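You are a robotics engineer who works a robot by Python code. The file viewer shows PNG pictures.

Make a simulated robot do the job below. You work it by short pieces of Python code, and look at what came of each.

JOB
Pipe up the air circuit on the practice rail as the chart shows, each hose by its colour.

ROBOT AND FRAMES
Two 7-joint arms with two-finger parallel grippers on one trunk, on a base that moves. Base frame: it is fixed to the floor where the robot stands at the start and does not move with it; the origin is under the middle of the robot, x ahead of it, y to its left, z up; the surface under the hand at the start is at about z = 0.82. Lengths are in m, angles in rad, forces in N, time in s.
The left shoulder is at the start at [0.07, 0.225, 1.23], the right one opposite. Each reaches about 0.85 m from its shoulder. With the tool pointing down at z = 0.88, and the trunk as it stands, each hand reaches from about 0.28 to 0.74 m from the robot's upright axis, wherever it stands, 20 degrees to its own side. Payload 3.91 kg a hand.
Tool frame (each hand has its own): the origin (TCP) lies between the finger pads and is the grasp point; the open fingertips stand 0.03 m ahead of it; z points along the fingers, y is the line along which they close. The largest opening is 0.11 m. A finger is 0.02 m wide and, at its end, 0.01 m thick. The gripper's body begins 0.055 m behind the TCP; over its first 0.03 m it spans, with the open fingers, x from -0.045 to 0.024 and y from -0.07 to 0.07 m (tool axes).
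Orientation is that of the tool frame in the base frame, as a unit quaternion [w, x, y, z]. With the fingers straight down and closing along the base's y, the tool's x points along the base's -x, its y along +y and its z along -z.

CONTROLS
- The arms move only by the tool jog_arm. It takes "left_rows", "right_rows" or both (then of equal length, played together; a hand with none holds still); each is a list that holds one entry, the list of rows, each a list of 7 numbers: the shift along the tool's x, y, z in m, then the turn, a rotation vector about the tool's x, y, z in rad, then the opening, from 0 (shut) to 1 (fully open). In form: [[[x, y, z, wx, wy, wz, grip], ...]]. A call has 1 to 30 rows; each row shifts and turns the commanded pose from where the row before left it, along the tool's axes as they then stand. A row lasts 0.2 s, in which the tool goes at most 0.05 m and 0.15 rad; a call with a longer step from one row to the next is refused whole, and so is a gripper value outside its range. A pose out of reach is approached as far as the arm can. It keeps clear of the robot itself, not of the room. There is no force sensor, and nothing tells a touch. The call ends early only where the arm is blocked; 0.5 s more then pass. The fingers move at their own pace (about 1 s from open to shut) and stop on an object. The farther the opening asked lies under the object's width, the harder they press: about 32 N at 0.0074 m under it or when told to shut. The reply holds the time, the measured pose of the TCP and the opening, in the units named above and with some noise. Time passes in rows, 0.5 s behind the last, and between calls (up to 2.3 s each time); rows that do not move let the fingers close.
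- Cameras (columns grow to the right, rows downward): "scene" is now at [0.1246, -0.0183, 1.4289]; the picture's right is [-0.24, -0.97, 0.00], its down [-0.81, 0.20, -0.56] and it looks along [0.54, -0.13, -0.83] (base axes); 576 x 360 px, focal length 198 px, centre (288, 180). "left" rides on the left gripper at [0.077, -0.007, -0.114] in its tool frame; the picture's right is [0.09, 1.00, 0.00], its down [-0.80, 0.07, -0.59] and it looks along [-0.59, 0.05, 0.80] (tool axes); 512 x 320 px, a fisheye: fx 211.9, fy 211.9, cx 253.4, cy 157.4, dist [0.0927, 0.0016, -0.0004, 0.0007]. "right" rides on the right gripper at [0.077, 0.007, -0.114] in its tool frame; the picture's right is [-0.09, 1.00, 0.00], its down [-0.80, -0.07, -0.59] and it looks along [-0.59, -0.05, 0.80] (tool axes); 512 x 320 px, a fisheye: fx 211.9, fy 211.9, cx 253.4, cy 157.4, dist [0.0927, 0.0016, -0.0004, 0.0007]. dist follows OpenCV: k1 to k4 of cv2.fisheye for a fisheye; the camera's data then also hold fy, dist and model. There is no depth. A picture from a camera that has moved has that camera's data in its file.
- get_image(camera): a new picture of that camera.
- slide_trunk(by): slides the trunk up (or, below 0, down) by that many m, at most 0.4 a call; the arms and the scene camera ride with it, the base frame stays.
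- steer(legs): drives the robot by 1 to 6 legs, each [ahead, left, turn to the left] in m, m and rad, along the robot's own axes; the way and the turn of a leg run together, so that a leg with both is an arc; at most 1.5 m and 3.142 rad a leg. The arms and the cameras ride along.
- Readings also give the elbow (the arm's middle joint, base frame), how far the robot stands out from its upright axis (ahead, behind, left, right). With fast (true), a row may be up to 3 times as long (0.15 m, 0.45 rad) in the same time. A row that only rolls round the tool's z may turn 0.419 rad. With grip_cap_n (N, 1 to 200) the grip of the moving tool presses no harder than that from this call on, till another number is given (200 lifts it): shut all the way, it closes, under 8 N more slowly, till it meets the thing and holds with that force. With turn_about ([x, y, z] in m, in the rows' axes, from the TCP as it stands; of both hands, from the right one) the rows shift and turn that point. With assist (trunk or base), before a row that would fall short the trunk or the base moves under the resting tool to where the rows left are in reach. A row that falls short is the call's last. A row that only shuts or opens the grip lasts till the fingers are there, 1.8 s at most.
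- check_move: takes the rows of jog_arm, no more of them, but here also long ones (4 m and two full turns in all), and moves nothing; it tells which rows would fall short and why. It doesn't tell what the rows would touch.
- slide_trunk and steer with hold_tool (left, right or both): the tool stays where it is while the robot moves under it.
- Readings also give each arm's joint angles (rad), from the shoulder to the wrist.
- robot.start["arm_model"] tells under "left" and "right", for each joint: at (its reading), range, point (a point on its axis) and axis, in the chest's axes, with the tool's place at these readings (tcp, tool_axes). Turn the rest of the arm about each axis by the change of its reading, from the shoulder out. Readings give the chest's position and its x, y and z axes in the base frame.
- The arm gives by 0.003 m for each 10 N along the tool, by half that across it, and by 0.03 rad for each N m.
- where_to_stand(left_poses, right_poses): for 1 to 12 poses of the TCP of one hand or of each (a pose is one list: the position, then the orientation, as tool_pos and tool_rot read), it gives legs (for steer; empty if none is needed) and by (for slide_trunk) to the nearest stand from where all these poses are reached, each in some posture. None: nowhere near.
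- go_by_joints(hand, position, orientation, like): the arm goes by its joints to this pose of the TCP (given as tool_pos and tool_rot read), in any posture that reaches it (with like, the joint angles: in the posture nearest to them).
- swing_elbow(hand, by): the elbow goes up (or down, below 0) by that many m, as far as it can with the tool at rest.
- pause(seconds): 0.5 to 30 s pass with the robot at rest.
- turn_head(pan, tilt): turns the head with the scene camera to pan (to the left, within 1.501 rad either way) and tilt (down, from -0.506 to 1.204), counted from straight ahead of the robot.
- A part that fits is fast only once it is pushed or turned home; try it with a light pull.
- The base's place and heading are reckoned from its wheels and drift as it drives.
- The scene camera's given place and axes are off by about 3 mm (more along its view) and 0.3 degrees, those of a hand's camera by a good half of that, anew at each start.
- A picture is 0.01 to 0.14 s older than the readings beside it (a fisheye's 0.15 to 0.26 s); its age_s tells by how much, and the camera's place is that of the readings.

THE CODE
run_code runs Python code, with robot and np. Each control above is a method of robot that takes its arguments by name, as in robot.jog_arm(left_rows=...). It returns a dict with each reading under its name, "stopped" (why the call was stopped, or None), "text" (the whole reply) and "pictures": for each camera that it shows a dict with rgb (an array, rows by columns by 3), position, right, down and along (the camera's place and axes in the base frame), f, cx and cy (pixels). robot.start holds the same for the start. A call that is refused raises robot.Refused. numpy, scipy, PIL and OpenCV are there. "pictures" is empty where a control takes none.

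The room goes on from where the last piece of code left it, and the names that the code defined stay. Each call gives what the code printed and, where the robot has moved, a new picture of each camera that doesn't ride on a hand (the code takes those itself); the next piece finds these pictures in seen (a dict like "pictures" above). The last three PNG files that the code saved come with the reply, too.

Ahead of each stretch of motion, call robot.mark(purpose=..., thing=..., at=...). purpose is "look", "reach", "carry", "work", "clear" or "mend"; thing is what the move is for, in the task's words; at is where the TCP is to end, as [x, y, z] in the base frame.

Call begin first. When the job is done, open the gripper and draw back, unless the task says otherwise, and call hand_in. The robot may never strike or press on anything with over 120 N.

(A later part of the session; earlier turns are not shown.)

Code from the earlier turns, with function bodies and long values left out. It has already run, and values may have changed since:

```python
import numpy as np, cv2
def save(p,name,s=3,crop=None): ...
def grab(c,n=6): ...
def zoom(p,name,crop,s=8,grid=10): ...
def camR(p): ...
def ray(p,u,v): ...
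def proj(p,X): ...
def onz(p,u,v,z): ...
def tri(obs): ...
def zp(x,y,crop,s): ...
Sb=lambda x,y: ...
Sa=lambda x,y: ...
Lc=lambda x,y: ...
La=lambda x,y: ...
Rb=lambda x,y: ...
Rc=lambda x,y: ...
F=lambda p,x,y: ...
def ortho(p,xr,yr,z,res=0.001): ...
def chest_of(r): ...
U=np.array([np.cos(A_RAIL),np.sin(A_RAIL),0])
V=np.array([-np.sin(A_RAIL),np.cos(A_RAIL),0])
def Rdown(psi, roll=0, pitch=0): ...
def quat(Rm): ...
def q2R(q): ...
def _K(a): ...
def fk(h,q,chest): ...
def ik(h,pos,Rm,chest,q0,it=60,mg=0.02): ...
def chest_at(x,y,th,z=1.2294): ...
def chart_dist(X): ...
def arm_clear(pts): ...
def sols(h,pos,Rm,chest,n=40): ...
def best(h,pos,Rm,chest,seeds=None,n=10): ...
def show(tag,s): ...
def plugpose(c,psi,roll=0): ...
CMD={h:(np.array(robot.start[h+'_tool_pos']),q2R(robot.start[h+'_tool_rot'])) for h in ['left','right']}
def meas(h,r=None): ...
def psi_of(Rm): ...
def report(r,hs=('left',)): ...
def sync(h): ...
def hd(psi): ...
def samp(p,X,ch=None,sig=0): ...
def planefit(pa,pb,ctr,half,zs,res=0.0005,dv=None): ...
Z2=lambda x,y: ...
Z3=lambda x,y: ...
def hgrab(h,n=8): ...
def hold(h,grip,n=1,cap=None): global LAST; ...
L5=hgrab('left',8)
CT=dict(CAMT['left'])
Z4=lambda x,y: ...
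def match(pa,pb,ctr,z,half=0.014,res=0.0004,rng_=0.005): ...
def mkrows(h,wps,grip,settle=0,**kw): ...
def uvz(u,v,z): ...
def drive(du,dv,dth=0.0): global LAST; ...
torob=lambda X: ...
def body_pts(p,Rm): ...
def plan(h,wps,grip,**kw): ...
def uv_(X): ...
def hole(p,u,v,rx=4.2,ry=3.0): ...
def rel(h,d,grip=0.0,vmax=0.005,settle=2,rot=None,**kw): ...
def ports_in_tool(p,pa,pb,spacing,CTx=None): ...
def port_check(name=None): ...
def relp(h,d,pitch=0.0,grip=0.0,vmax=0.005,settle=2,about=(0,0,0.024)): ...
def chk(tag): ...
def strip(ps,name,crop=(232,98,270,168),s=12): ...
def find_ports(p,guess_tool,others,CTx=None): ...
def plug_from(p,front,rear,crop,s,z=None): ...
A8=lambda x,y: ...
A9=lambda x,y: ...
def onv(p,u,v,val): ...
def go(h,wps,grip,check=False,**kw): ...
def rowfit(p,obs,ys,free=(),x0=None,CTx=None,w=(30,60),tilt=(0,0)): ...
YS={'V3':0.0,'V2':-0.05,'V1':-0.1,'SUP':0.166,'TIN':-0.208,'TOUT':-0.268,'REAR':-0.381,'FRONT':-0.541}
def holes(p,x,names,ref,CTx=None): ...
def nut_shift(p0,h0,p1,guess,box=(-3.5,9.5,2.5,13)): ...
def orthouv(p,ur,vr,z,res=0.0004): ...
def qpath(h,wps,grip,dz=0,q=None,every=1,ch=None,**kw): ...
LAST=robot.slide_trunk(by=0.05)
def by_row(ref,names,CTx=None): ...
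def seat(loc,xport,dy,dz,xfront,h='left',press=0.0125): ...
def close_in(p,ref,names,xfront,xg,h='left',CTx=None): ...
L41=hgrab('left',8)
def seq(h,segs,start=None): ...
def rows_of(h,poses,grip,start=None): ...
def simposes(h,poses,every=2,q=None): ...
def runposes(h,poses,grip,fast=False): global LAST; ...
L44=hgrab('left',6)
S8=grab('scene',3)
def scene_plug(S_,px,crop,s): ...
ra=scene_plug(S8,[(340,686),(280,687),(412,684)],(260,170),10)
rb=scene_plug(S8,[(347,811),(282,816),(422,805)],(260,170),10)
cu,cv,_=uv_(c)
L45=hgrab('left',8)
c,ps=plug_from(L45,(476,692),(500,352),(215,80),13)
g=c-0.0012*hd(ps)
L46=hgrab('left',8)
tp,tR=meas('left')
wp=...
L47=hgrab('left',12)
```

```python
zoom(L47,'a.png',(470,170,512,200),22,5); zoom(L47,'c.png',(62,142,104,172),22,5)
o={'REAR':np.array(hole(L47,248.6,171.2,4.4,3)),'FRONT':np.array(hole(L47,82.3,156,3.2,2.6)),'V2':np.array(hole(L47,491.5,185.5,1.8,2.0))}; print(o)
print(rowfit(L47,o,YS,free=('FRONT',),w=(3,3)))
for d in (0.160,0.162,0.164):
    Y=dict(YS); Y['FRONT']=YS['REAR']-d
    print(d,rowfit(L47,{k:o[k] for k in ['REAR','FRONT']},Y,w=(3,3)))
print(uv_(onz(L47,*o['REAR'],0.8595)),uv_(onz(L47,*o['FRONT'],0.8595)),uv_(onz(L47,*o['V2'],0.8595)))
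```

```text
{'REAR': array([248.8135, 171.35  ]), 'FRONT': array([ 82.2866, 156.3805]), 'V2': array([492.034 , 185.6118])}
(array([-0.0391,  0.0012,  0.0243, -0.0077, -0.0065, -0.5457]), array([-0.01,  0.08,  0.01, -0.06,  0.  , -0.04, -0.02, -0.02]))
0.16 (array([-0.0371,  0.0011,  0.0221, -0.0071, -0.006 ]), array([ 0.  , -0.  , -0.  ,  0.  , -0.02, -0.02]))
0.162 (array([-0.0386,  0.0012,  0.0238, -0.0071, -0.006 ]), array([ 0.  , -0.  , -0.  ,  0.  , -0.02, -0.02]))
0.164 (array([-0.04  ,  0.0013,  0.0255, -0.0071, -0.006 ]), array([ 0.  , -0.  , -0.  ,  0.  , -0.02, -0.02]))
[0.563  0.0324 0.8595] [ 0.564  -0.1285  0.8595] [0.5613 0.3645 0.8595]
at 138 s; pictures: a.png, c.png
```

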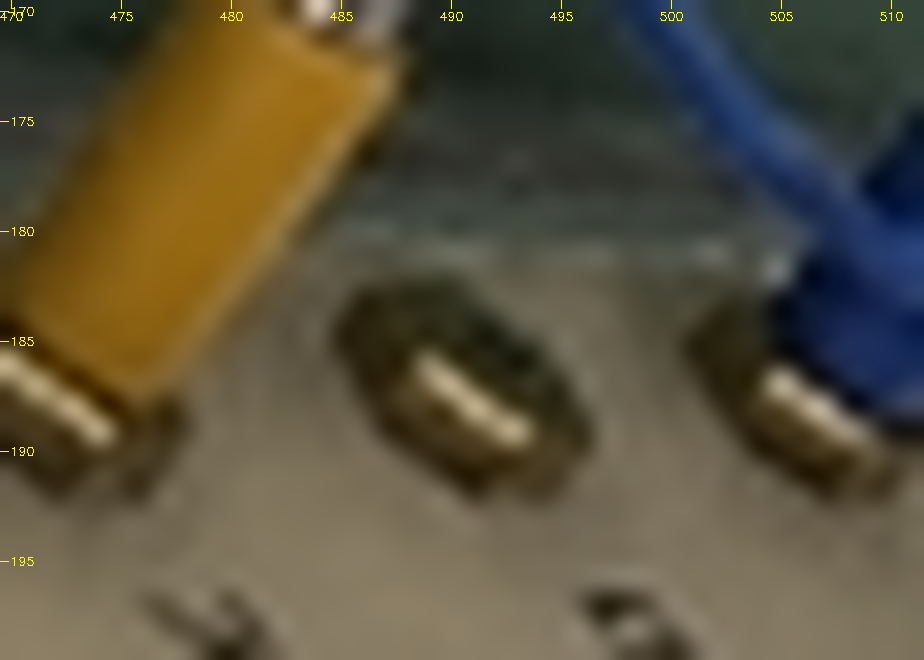

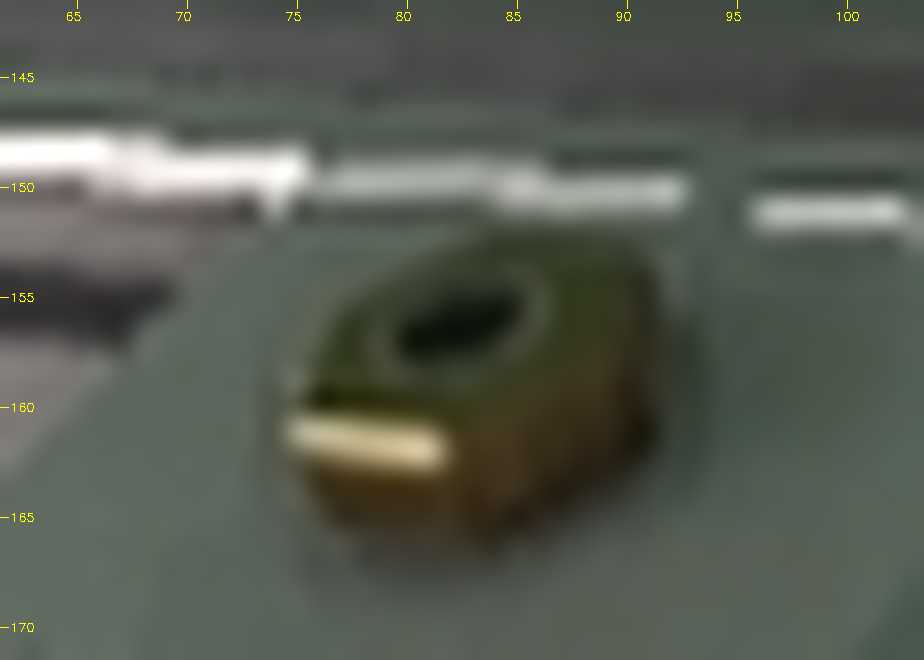

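```python
YS['FRONT']=YS['REAR']-0.1618
def by_nut(p0,h0,CTx=None,z=0.024):
    CTx=CTx or CT
    def loc(p,xg):
        h1,s=nut_shift(p0,h0,p,proj(CTx,[xg,0,z]),box=(-5,8.5,5.0,13)); x=onz(CTx,*h1,z); print('    nut',np.round(h1,1),'%.2f'%s,x); return x
    return loc
xfront=onz(CT,249.6,149.7,0.018)[0]; print(xfront)
robot.mark(purpose='work',thing='right yellow hose into cylinder REAR',at=[float(x_) for x_ in uvz(0.55,0.032,0.883)])
x,L48=close_in(L47,'REAR',['FRONT'],xfront,-0.0385)
h0=holes(L48,x,['REAR'],'REAR')['REAR']; print(h0)
if abs(x[1])<0.002 and abs(x[2]-0.024)<0.002:
    ok,pics=seat(by_nut(L48,h0),x[0],x[1],x[2]-0.024,xfront)
```

```text
-0.012291749410504163
pre [-0.0384  0.0012  0.0236 -0.0071 -0.006 ] [ 0.   -0.   -0.    0.   -0.02 -0.02]
t 140.2 stopped None base [0.073, -0.1207, -0.341] chest z 1.2826
left pos [ 0.5353 -0.033   0.8837] uv [0.5354 0.0306] psi -6.5 z [-0.004 -0.002 -1.   ] gap 0.0111 q [1.546, 0.939, -2.004, 1.916, -1.143, -0.161, 2.747] elbow [0.4734, 0.2243, 1.2681] chart clr 0.150
   err mm [-1.9 -1.5  0.9] deg [ 0.01  0.11 -0.41]
near [-0.0267  0.0005  0.0249 -0.0004 -0.0003] [ 0. -0. -0.  0. -0. -0.]
[249.0752 159.3662]
t 141.3 stopped None base [0.0729, -0.1207, -0.341] chest z 1.2816
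left pos [ 0.5442 -0.0322  0.8838] uv [0.5442 0.0325] psi -6.5 z [-0.016  0.001 -1.   ] gap 0.0111 q [1.545, 0.923, -1.997, 1.871, -1.148, -0.133, 2.721] elbow [0.473, 0.2166, 1.271] chart clr 0.153
   err mm [-5.3  0.2  1.9] deg [ 0.16  0.8  -0.41]
    nut [249.3 152.8] 0.92 [-0.0194  0.0001  0.024 ]
ENTER depth 2.4 mm
t 142.2 stopped None base [0.0727, -0.1207, -0.339] chest z 1.2795
left pos [ 0.5506 -0.0323  0.8836] uv [0.5506 0.0331] psi -6.4 z [-0.016  0.007 -1.   ] gap 0.0111 q [1.564, 0.897, -2.021, 1.834, -1.141, -0.105, 2.716] elbow [0.4768, 0.2115, 1.2669] chart clr 0.156
   err mm [-12.9   1.5   1.8] deg [ 0.63  1.97 -0.29]
    nut [250.  145.8] 0.71 [-0.0126  0.0002  0.024 ]
PRESS gap 0.4 mm
t 142.9 stopped None base [0.0735, -0.1208, -0.341] chest z 1.2792
left pos [ 0.5503 -0.0323  0.8834] uv [0.5503 0.0331] psi -6.3 z [-0.006  0.006 -1.   ] gap 0.0111 q [1.564, 0.913, -2.016, 1.869, -1.145, -0.133, 2.733] elbow [0.4754, 0.2187, 1.2709] chart clr 0.155
   err mm [0.8 0.1 1.8] deg [ 0.47  0.2  -0.18]
    nut [250.1 145.8] 0.71 [-0.0126  0.0003  0.024 ]
PULL gap 0.4 mm
at 143 s; pictures: scene, b.png, a.png
```

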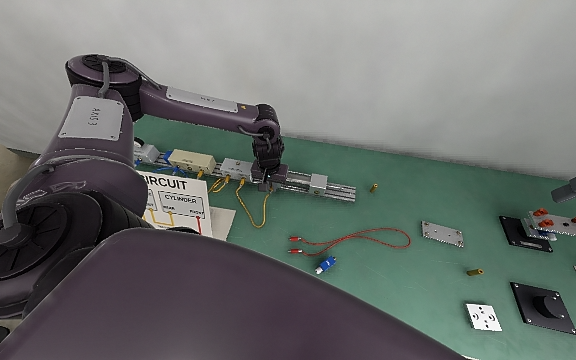

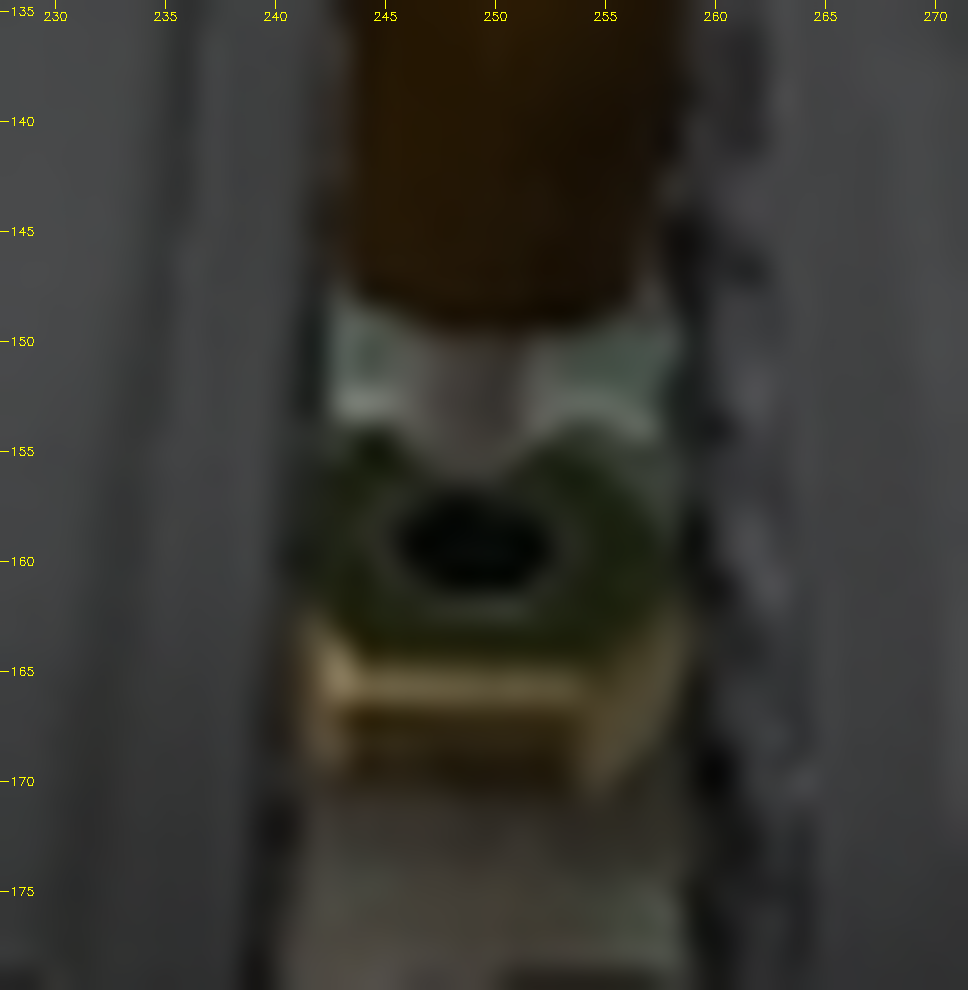

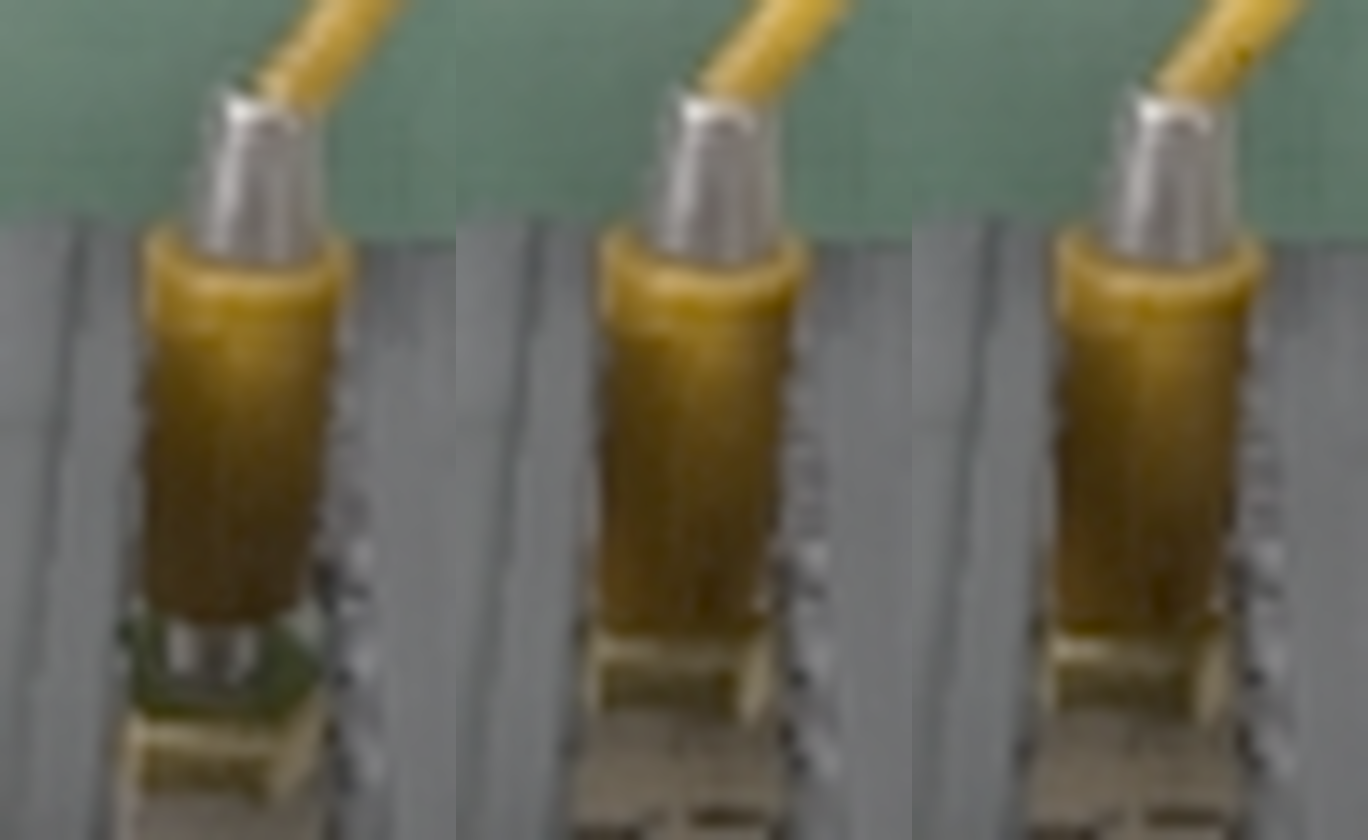

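```python
robot.mark(purpose='clear',thing='right yellow hose in cylinder REAR',at=[float(x) for x in uvz(0.547,0.03,0.92)])
hold('left',0.028)
L49=hgrab('left',6); zoom(L49,'c.png',(215,95,295,175),13)
sync('left'); tp,tR=CMD['left']; c,ps=ra; cu,cv,_=uv_(c)
wp=[(tp+[0,0,0.035],tR),(uvz(0.53,0.015,0.94),Rdown(-30)),(uvz(0.47,-0.04,0.945),Rdown(-115)),(uvz(0.415,-0.072,0.92),Rdown(-205)),(uvz(cu,cv-0.002,0.878),Rdown(ps))]
q=qpath('left',wp,0.03,every=3,wmax=0.148)
plan('left',wp,0.03,wmax=0.148)
```

```text
t 143.7 stopped None base [0.073, -0.1208, -0.341] chest z 1.2803
left pos [ 0.547  -0.0354  0.8838] uv [0.5473 0.0296] psi -6.3 z [-0.004 -0.002 -1.   ] gap 0.028 q [1.56, 0.918, -2.016, 1.874, -1.134, -0.136, 2.733] elbow [0.4767, 0.2145, 1.2697] chart clr 0.155
    [0.547 0.03  0.903] -6 [ 1.6   0.93 -2.    1.9  -1.18 -0.11  2.75] True 0.166 0.090
    [0.532 0.016 0.938] -28 [ 1.69  0.92 -1.99  2.   -1.25 -0.07  2.48] True 0.175 0.068
    [0.514 0.    0.941] -52 [ 1.71  0.88 -2.01  2.06 -1.24 -0.07  2.14] True 0.175 0.070
    [ 0.497 -0.016  0.943] -77 [ 1.73  0.83 -2.03  2.1  -1.22 -0.07  1.8 ] True 0.179 0.072
    [ 0.479 -0.032  0.944] -102 [ 1.75  0.77 -2.05  2.14 -1.2  -0.08  1.46] True 0.186 0.081
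    [ 0.463 -0.044  0.942] -127 [ 1.77  0.71 -2.07  2.17 -1.18 -0.09  1.11] True 0.193 0.111
    [ 0.448 -0.053  0.935] -151 [ 1.77  0.66 -2.11  2.2  -1.14 -0.11  0.75] True 0.198 0.118
    [ 0.433 -0.062  0.928] -176 [ 1.78  0.59 -2.14  2.21 -1.1  -0.12  0.38] True 0.199 0.132
    [ 0.417 -0.071  0.921] 159 [ 1.78  0.53 -2.17  2.23 -1.07 -0.14  0.02] True 0.203 0.124
    [ 0.408 -0.076  0.905] 134 [ 1.77  0.46 -2.22  2.21 -1.01 -0.17 -0.38] True 0.201 0.133
    [ 0.399 -0.081  0.887] 110 [ 1.76  0.39 -2.28  2.19 -0.94 -0.2  -0.78] True 0.200 0.163
    [ 0.395 -0.083  0.878] 97 [ 1.75  0.35 -2.31  2.17 -0.9  -0.22 -0.98] True 0.200 0.174
33 rows: every row is in reach
  min arm-axis clr 0.166, hand clr 0.066 end q [ 1.75  0.35 -2.31  2.17 -0.9  -0.22 -0.98] elbow [0.51 0.06 1.32]
at 144 s; pictures: scene, c.png
```

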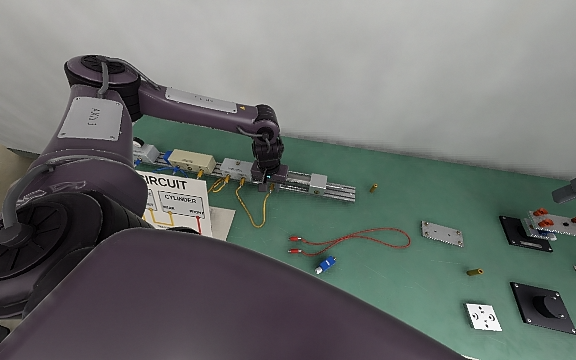

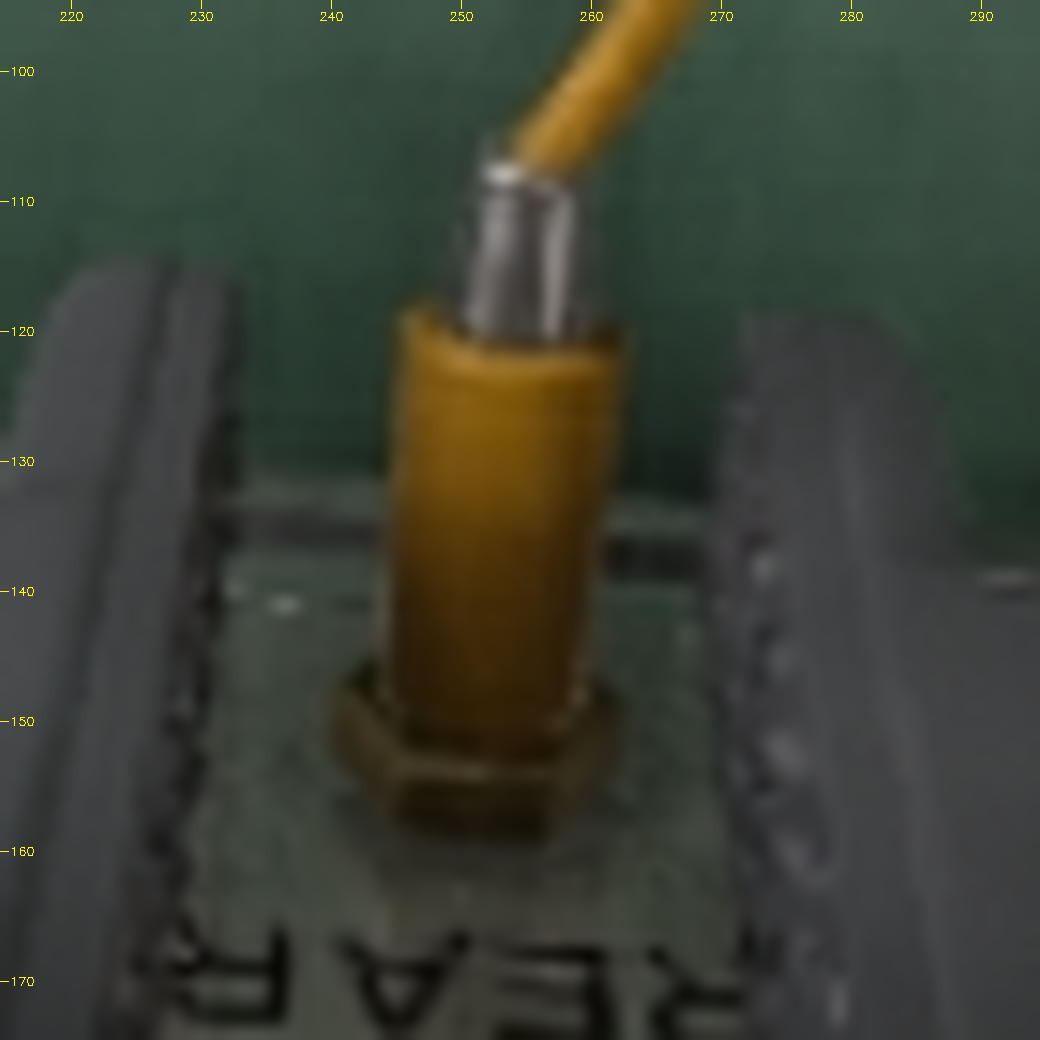

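```python
go('left',wp[:2],0.03,wmax=0.148,ease=False)
robot.mark(purpose='reach',thing='red hose',at=[float(c[0]),float(c[1]),0.85])
go('left',wp[2:],0.03,wmax=0.148,ease=False,settle=2)
L50=hgrab('left',8); save(L50,'a.png',3); zoom(L50,'b.png',(215,80,295,160),13)
```

```text
t 145.2 stopped None base [0.073, -0.1207, -0.341] chest z 1.2803
left pos [ 0.5295 -0.046   0.9389] uv [0.5312 0.017 ] psi -29.9 z [ 0.002 -0.001 -1.   ] gap 0.0302 q [1.691, 0.937, -1.99, 2.025, -1.246, -0.077, 2.452] elbow [0.4723, 0.2213, 1.2938] chart clr 0.170
   err mm [ 1.5  1.9 -1.1] deg [-0.03 -0.11  0.09]
t 151.8 stopped None base [0.073, -0.1207, -0.341] chest z 1.2787
left pos [ 0.3848 -0.1289  0.8783] uv [ 0.3974 -0.0824] psi 97.3 z [-0.002  0.001 -1.   ] gap 0.0302 q [1.702, 0.401, -2.258, 2.182, -0.965, -0.248, -1.009] elbow [0.5135, 0.0692, 1.3032] chart clr 0.190
   err mm [2.4 0.5 0.3] deg [0.08 0.09 0.06]
at 152 s; pictures: scene, a.png, b.png
```

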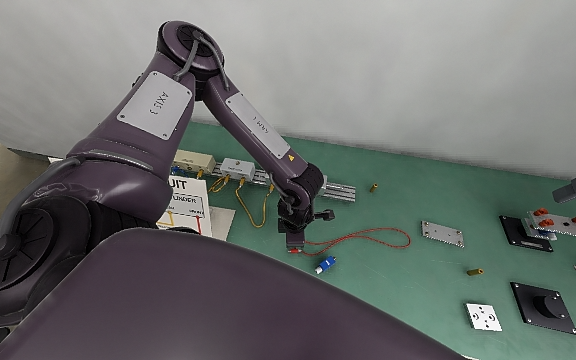

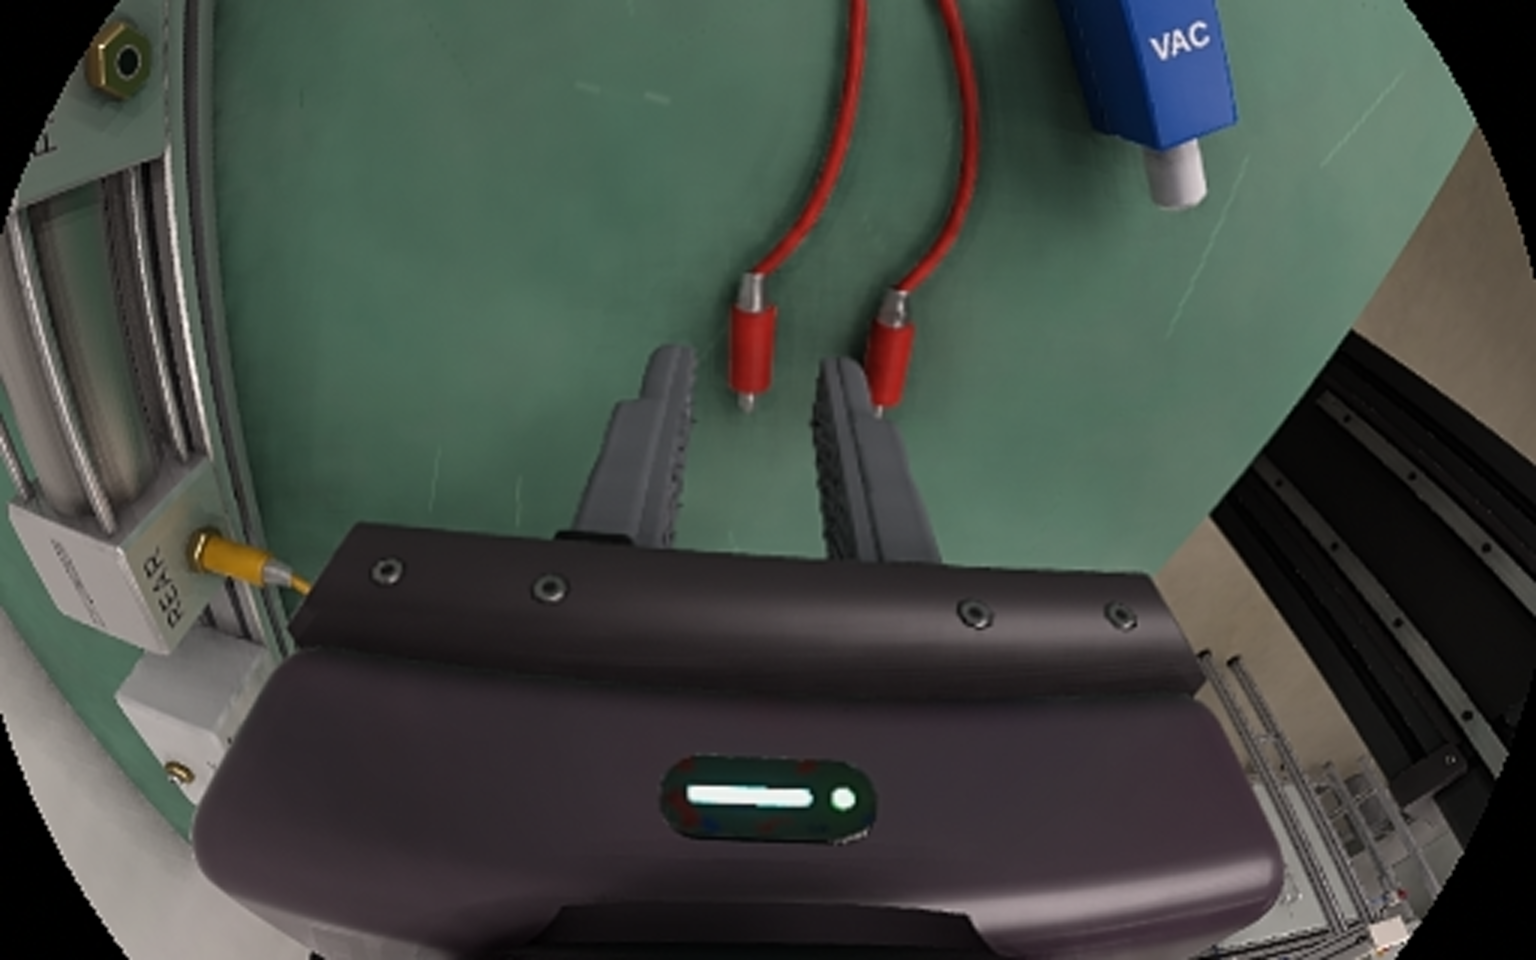

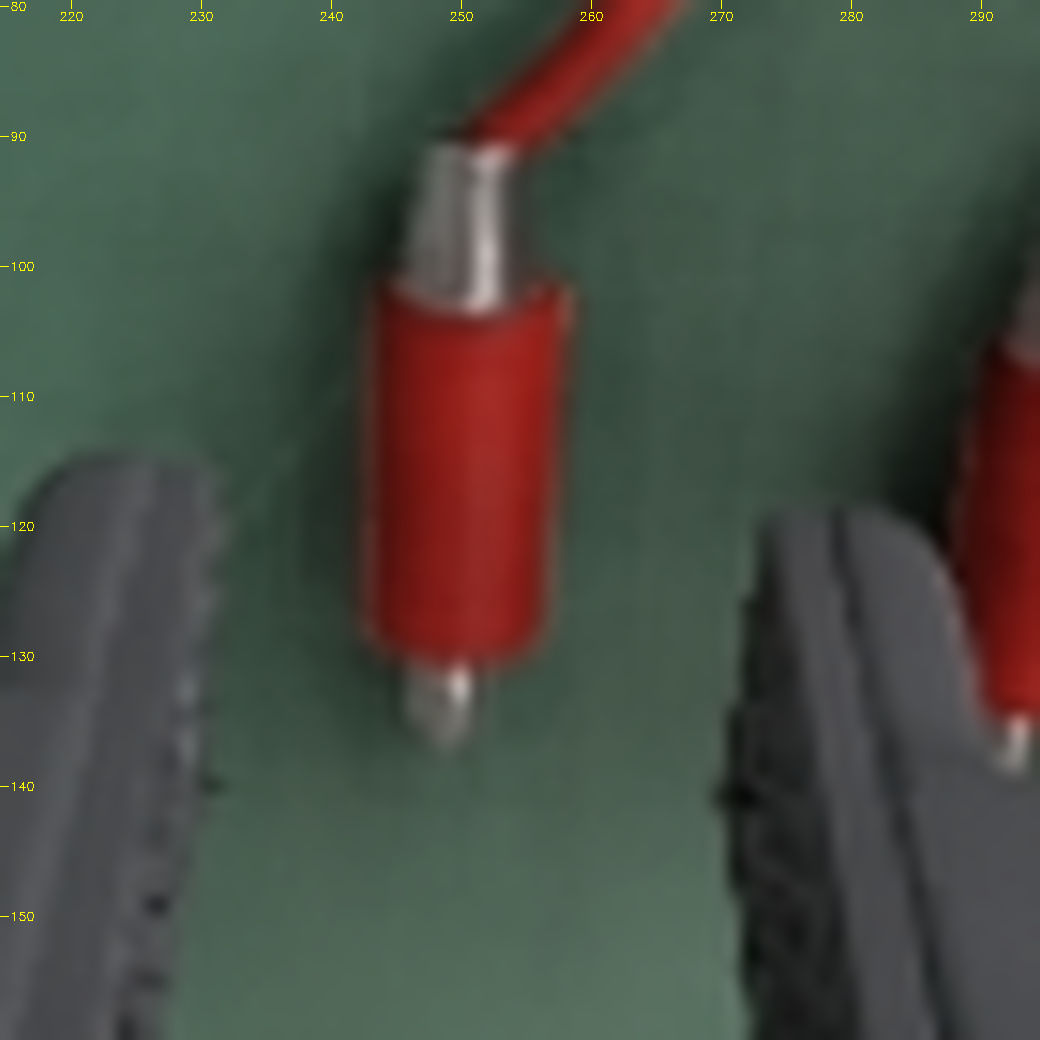

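```python
c,ps=plug_from(L50,(452,668),(468,322),(215,80),13)
sync('left')
g=c-0.0015*hd(ps)
go('left',[([g[0],g[1],0.864],Rdown(ps)),([g[0],g[1],0.8488],Rdown(ps))],0.03,vmax=0.012,ease=False)
hold('left',0.0)
L51=hgrab('left',8); strip([L5,L41,L51],'c.png',s=12)
sync('left'); tp,tR=CMD['left']
wp=[(tp+[0,0,0.04],Rdown(ps+3)),(uvz(0.415,-0.07,0.96),Rdown(140)),(uvz(0.47,-0.03,1.0),Rdown(220)),(uvz(0.545,0.08,0.99),Rdown(295)),(uvz(0.552,0.22,0.955),Rdown(325)),(uvz(0.533,0.343,0.917),Rdown(347)),(uvz(0.523,0.3645,0.884),Rdown(-6.2))]
q=qpath('left',wp,0.0,every=2,wmax=0.148)
plan('left',wp,0.0,wmax=0.148)
```

```text
front [ 0.3951 -0.0704  0.832 ] len 0.0245 psi 99.6 in tool [ 0.0001 -0.0013  0.0463]
t 152.9 stopped None base [0.073, -0.1207, -0.341] chest z 1.2791
left pos [ 0.3858 -0.1298  0.8497] uv [ 0.3985 -0.0832] psi 99.3 z [ 0.001  0.002 -1.   ] gap 0.0301 q [1.585, 0.415, -2.239, 2.098, -0.972, -0.305, -1.051] elbow [0.5145, 0.0742, 1.2704] chart clr 0.167
   err mm [-0.5  0.4  0.9] deg [ 0.09 -0.07 -0.27]
t 153.9 stopped stopped in row 1 (left hand): the arm was blocked; the commanded pose is now the measured one base [0.073, -0.1207, -0.341] chest z 1.2803
left pos [ 0.3869 -0.131   0.8492] uv [ 0.3997 -0.0843] psi 99.5 z [-0.003  0.005 -1.   ] gap 0.0188 q [1.585, 0.414, -2.236, 2.094, -0.976, -0.298, -1.045] elbow [0.5126, 0.0733, 1.2746] chart clr 0.169
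    [ 0.4   -0.084  0.869] 101 [ 1.62  0.43 -2.21  2.13 -1.01 -0.27 -1.  ] True 0.179 0.176
    [ 0.405 -0.08   0.913] 115 [ 1.7   0.5  -2.12  2.22 -1.1  -0.19 -0.72] True 0.196 0.152
    [ 0.412 -0.073  0.944] 132 [ 1.76  0.57 -2.06  2.27 -1.17 -0.12 -0.43] True 0.209 0.128
    [ 0.421 -0.066  0.964] 148 [ 1.79  0.63 -2.01  2.29 -1.22 -0.06 -0.16] True 0.208 0.116
    [ 0.432 -0.057  0.973] 165 [ 1.8   0.68 -1.99  2.29 -1.25 -0.04  0.08] True 0.201 0.115
    [ 0.444 -0.049  0.981] -178 [ 1.81  0.73 -1.97  2.28 -1.27 -0.01  0.32] True 0.196 0.119
    [ 0.455 -0.041  0.989] -161 [ 1.82  0.77 -1.95  2.26 -1.3   0.01  0.56] True 0.192 0.107
    [ 0.467 -0.032  0.998] -145 [ 1.83  0.81 -1.93  2.25 -1.33  0.04  0.8 ] True 0.189 0.102
    [ 0.482 -0.012  0.998] -128 [ 1.83  0.89 -1.94  2.22 -1.34  0.03  0.99] True 0.177 0.093
    [0.499 0.012 0.996] -111 [ 1.83  0.97 -1.95  2.19 -1.36  0.03  1.17] True 0.164 0.086
    [0.516 0.037 0.994] -94 [ 1.83  1.04 -1.95  2.14 -1.37  0.02  1.35] True 0.156 0.071
    [0.532 0.061 0.992] -78 [ 1.82  1.1  -1.96  2.09 -1.38  0.02  1.53] True 0.153 0.060
    [0.546 0.099 0.985] -61 [ 1.82  1.19 -1.97  2.03 -1.38  0.01  1.67] True 0.148 0.051
    [0.55  0.175 0.966] -45 [ 1.81  1.39 -2.01  1.95 -1.37 -0.03  1.69] True 0.144 0.044
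    [0.547 0.251 0.945] -29 [ 1.79  1.53 -2.03  1.84 -1.33 -0.06  1.7 ] True 0.144 0.036
    [0.536 0.325 0.922] -16 [ 1.76  1.64 -2.06  1.69 -1.28 -0.05  1.68] True 0.136 0.027
    [0.523 0.364 0.884] -6 [ 1.71  1.66 -2.14  1.58 -1.14 -0.02  1.74] True 0.114 0.038
33 rows: every row is in reach
  min arm-axis clr 0.114, hand clr 0.027 end q [ 1.71  1.66 -2.14  1.58 -1.14 -0.02  1.74] elbow [0.31 0.35 1.27]
at 154 s; pictures: scene, c.png
```

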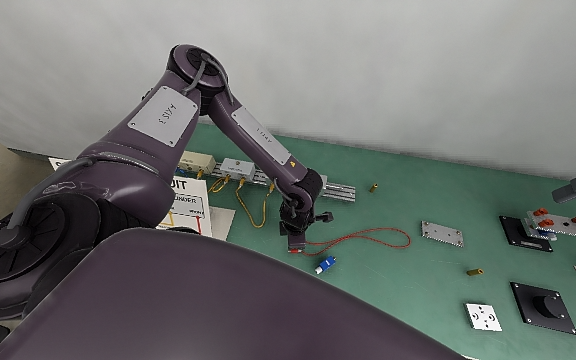

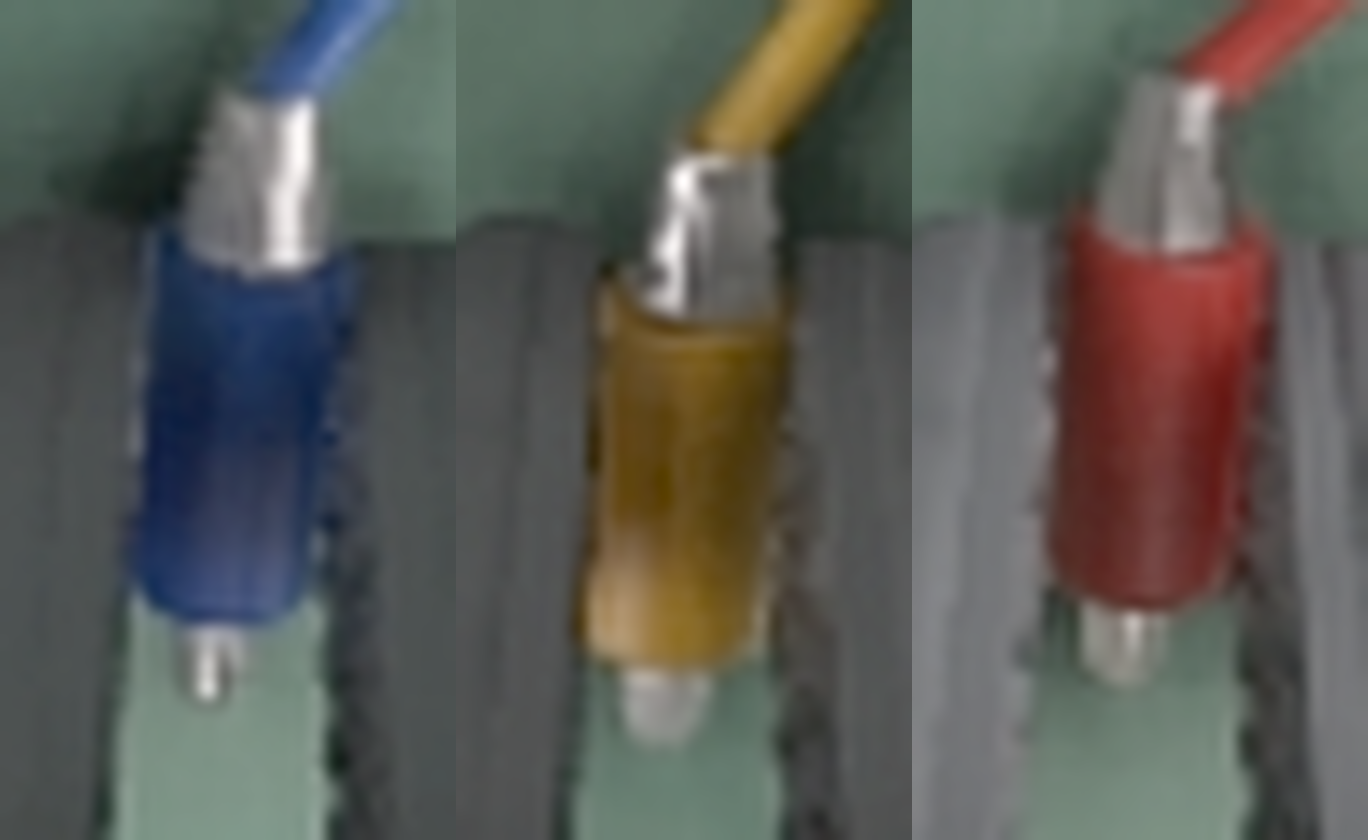

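```python
import inspect
robot.mark(purpose='reach',thing='red hose plug for valve B',at=[float(x) for x in CMD['left'][0]])
hold('left',0.0)
print(LAST['text'])
p=hgrab('left',8); strip([p],'a.png'); save(p,'b.png') 
```

```text
t 154.4 stopped None base [0.073, -0.1208, -0.341] chest z 1.2805
left pos [ 0.3868 -0.1309  0.8491] uv [ 0.3996 -0.0842] psi 99.4 z [-0.001 -0.002 -1.   ] gap 0.0112 q [1.585, 0.415, -2.238, 2.098, -0.972, -0.305, -1.045] elbow [0.5126, 0.0733, 1.2746] chart clr 0.169
time_s: 154.4
left_tool_pos: [0.3868, -0.1309, 0.8491]
left_tool_rot: [0.001, 0.763, -0.647, 0.0]
left_finger_gap: 0.0112
left_joint angles: [1.585, 0.415, -2.238, 2.098, -0.972, -0.305, -1.045]
left_elbow: [0.5126, 0.0733, 1.2746]
right_tool_pos: [0.3607, -0.5847, 1.2332]
right_tool_rot: [-0.001, 0.172, 0.985, 0.001]
right_finger_gap: 0.1101
right_joint angles: [-0.197, 2.426, 0.391, 1.854, -1.354, 0.815, 2.213]
right_elbow: [0.0563, -0.5567, 1.5007]
left joints allow a turn about the tool's z of: [2.094, -4.189]
trunk travel left (down, up): [-0.775, 0.165]
robot x, y, heading: [0.073, -0.1208, -0.341]
stands out: [0.481, 0.265, 0.405, 0.497]
chest position: [0.0761, -0.122, 1.2805]
chest axes: [[0.9411, -0.3382, -0.0036], [0.3382, 0.9411, 0.0008], [0.0031, -0.002, 1.0]]
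head pan, tilt: [0.449, 0.998]
at 154 s; pictures: scene, a.png, b.png
```

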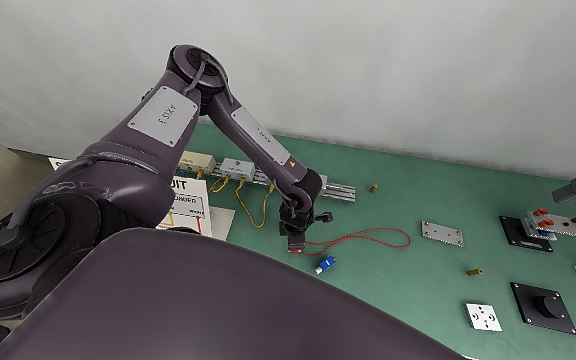

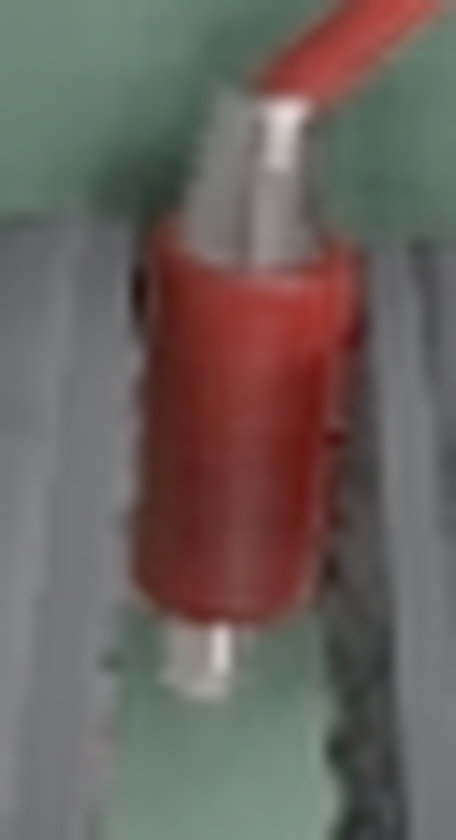

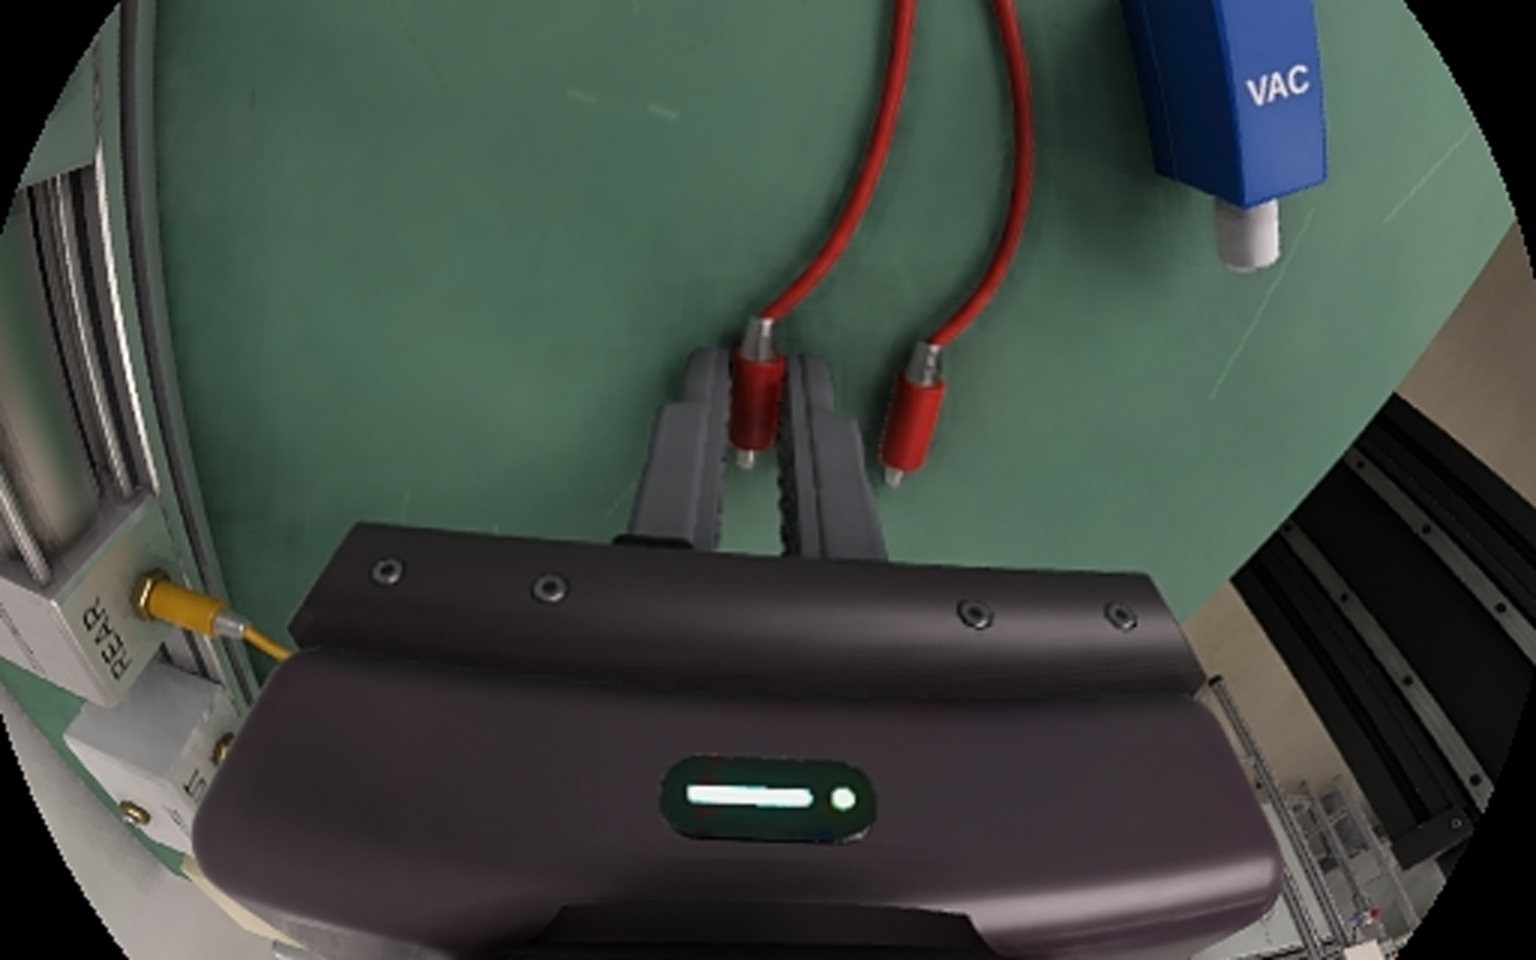

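```python
sync('left')
for w in wp: print(uv_(w[0]), psi_of(w[1]))
plan('left',wp,0.0,wmax=0.148)
```

```text
[ 0.3997 -0.0843  0.8892] 102.60119219103264
[ 0.415 -0.07   0.96 ] 140.0
[ 0.47 -0.03  1.  ] -140.0
[0.545 0.08  0.99 ] -64.99999999999999
[0.552 0.22  0.955] -35.00000000000003
[0.533 0.343 0.917] -13.000000000000018
[0.523  0.3645 0.884 ] -6.200000000000001
33 rows: every row is in reach
  min arm-axis clr 0.114, hand clr 0.027 end q [ 1.71  1.66 -2.14  1.58 -1.14 -0.02  1.74] elbow [0.31 0.35 1.27]
at 154 s; pictures: scene
```

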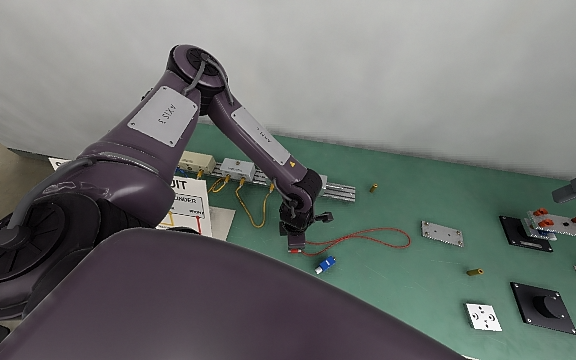

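```python
tp,tR=CMD['left']
wp1=[(tp+[0,0,0.035],Rdown(106))]+wp[1:5]+[(uvz(0.538,0.315,0.928),Rdown(342))]
rows,_=mkrows('left',wp1,0.0,wmax=0.1485); print(len(rows))
if len(rows)<=30:
    plan('left',wp1,0.0,wmax=0.1485)
    robot.mark(purpose='carry',thing='red hose plug to valve B',at=[float(x) for x in uvz(0.523,0.3645,0.884)])
    go('left',wp1,0.0,wmax=0.1485)
    p=hgrab('left',6); save(p,'a.png'); L52=p
```

```text
31
at 154 s; pictures: none, as the robot has not moved
```

```python
wp1=[(tp+[0,0,0.035],Rdown(107))]+wp[1:5]+[(uvz(0.541,0.30,0.933),Rdown(339))]
rows,_=mkrows('left',wp1,0.0,wmax=0.1485); print(len(rows))
if len(rows)<=30:
    plan('left',wp1,0.0,wmax=0.1485)
    robot.mark(purpose='carry',thing='red hose plug to valve B',at=[float(x) for x in uvz(0.523,0.3645,0.884)])
    go('left',wp1,0.0,wmax=0.1485)
    p=hgrab('left',6); save(p,'a.png'); L52=p
```

```text
30
30 rows: every row is in reach
  min arm-axis clr 0.140, hand clr 0.031 end q [ 1.77  1.61 -2.04  1.75 -1.31 -0.05  1.68] elbow [0.32 0.35 1.27]
t 161.6 stopped None base [0.073, -0.1207, -0.341] chest z 1.2793
left pos [0.5712 0.2351 0.9355] uv [0.5393 0.3011] psi -20.9 z [ 0.  0. -1.] gap 0.0112 q [1.848, 1.635, -2.091, 1.765, -1.332, -0.066, 1.677] elbow [0.3141, 0.3506, 1.2678] chart clr 0.135
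   err mm [-1.5  1.3  2.5] deg [0.   0.   0.13]
at 162 s; pictures: scene, a.png
```

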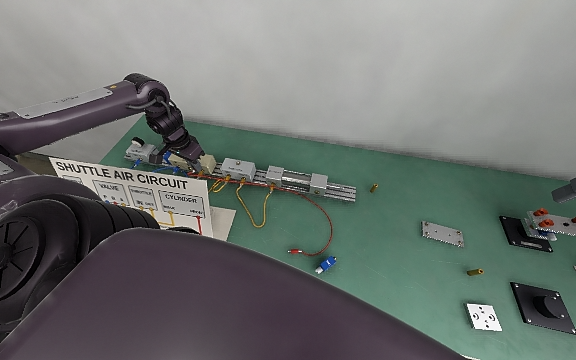

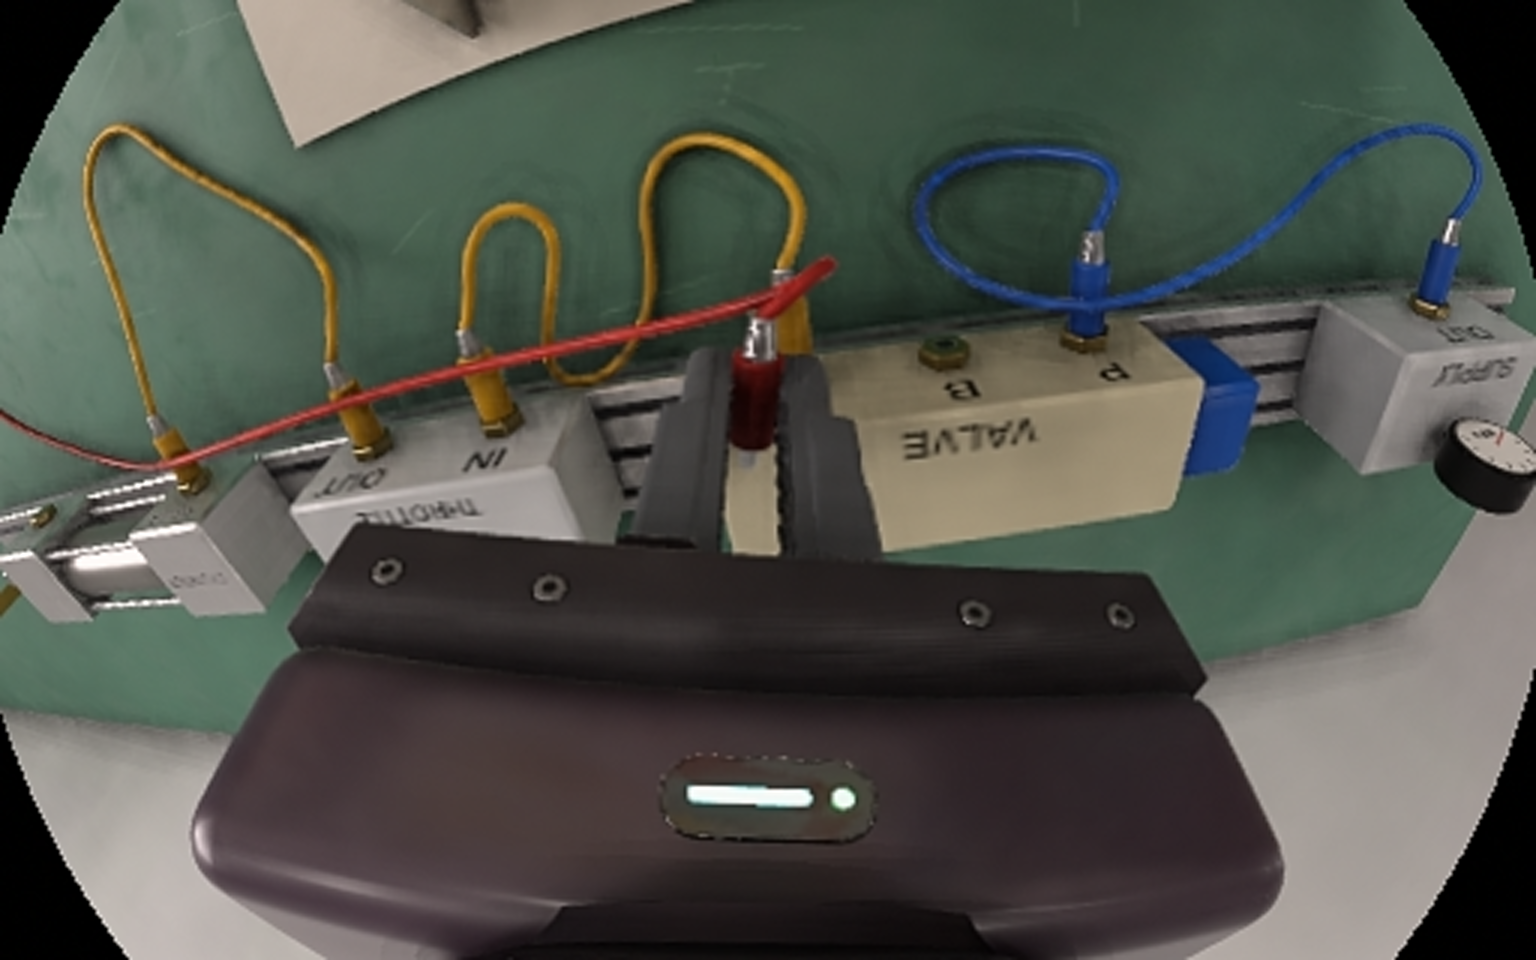

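```python
p=L52
zoom(p,'a.png',(295,40,385,130),10,5)
hB=hole(p,315.3,115.3,4.0,2.2); print(hB, uv_(onz(p,*hB,0.860)))
for (c,r) in [(1088,303),(1020,299),(960,272),(925,230),(925,190),(980,158)]:
    print((c,r),[uv_(onz(p,c/3,r/3,z)).round(3) for z in (0.823,0.845,0.868)])
S=grab('scene',8); zoom(S,'b.png',(260,170,360,280),9,10); S52=S
```

```text
(np.float64(314.5338100388688), np.float64(114.19313541530512)) [0.5578 0.3616 0.86  ]
(1088, 303) [array([0.566, 0.431, 0.823]), array([0.556, 0.42 , 0.845]), array([0.545, 0.408, 0.868])]
(1020, 299) [array([0.561, 0.402, 0.823]), array([0.552, 0.393, 0.845]), array([0.542, 0.385, 0.868])]
(960, 272) [array([0.548, 0.377, 0.823]), array([0.539, 0.371, 0.845]), array([0.531, 0.365, 0.868])]
(925, 230) [array([0.53 , 0.365, 0.823]), array([0.524, 0.36 , 0.845]), array([0.517, 0.355, 0.868])]
(925, 190) [array([0.515, 0.365, 0.823]), array([0.51 , 0.361, 0.845]), array([0.505, 0.356, 0.868])]
(980, 158) [array([0.506, 0.386, 0.823]), array([0.502, 0.379, 0.845]), array([0.497, 0.372, 0.868])]
at 162 s; pictures: a.png, b.png
```

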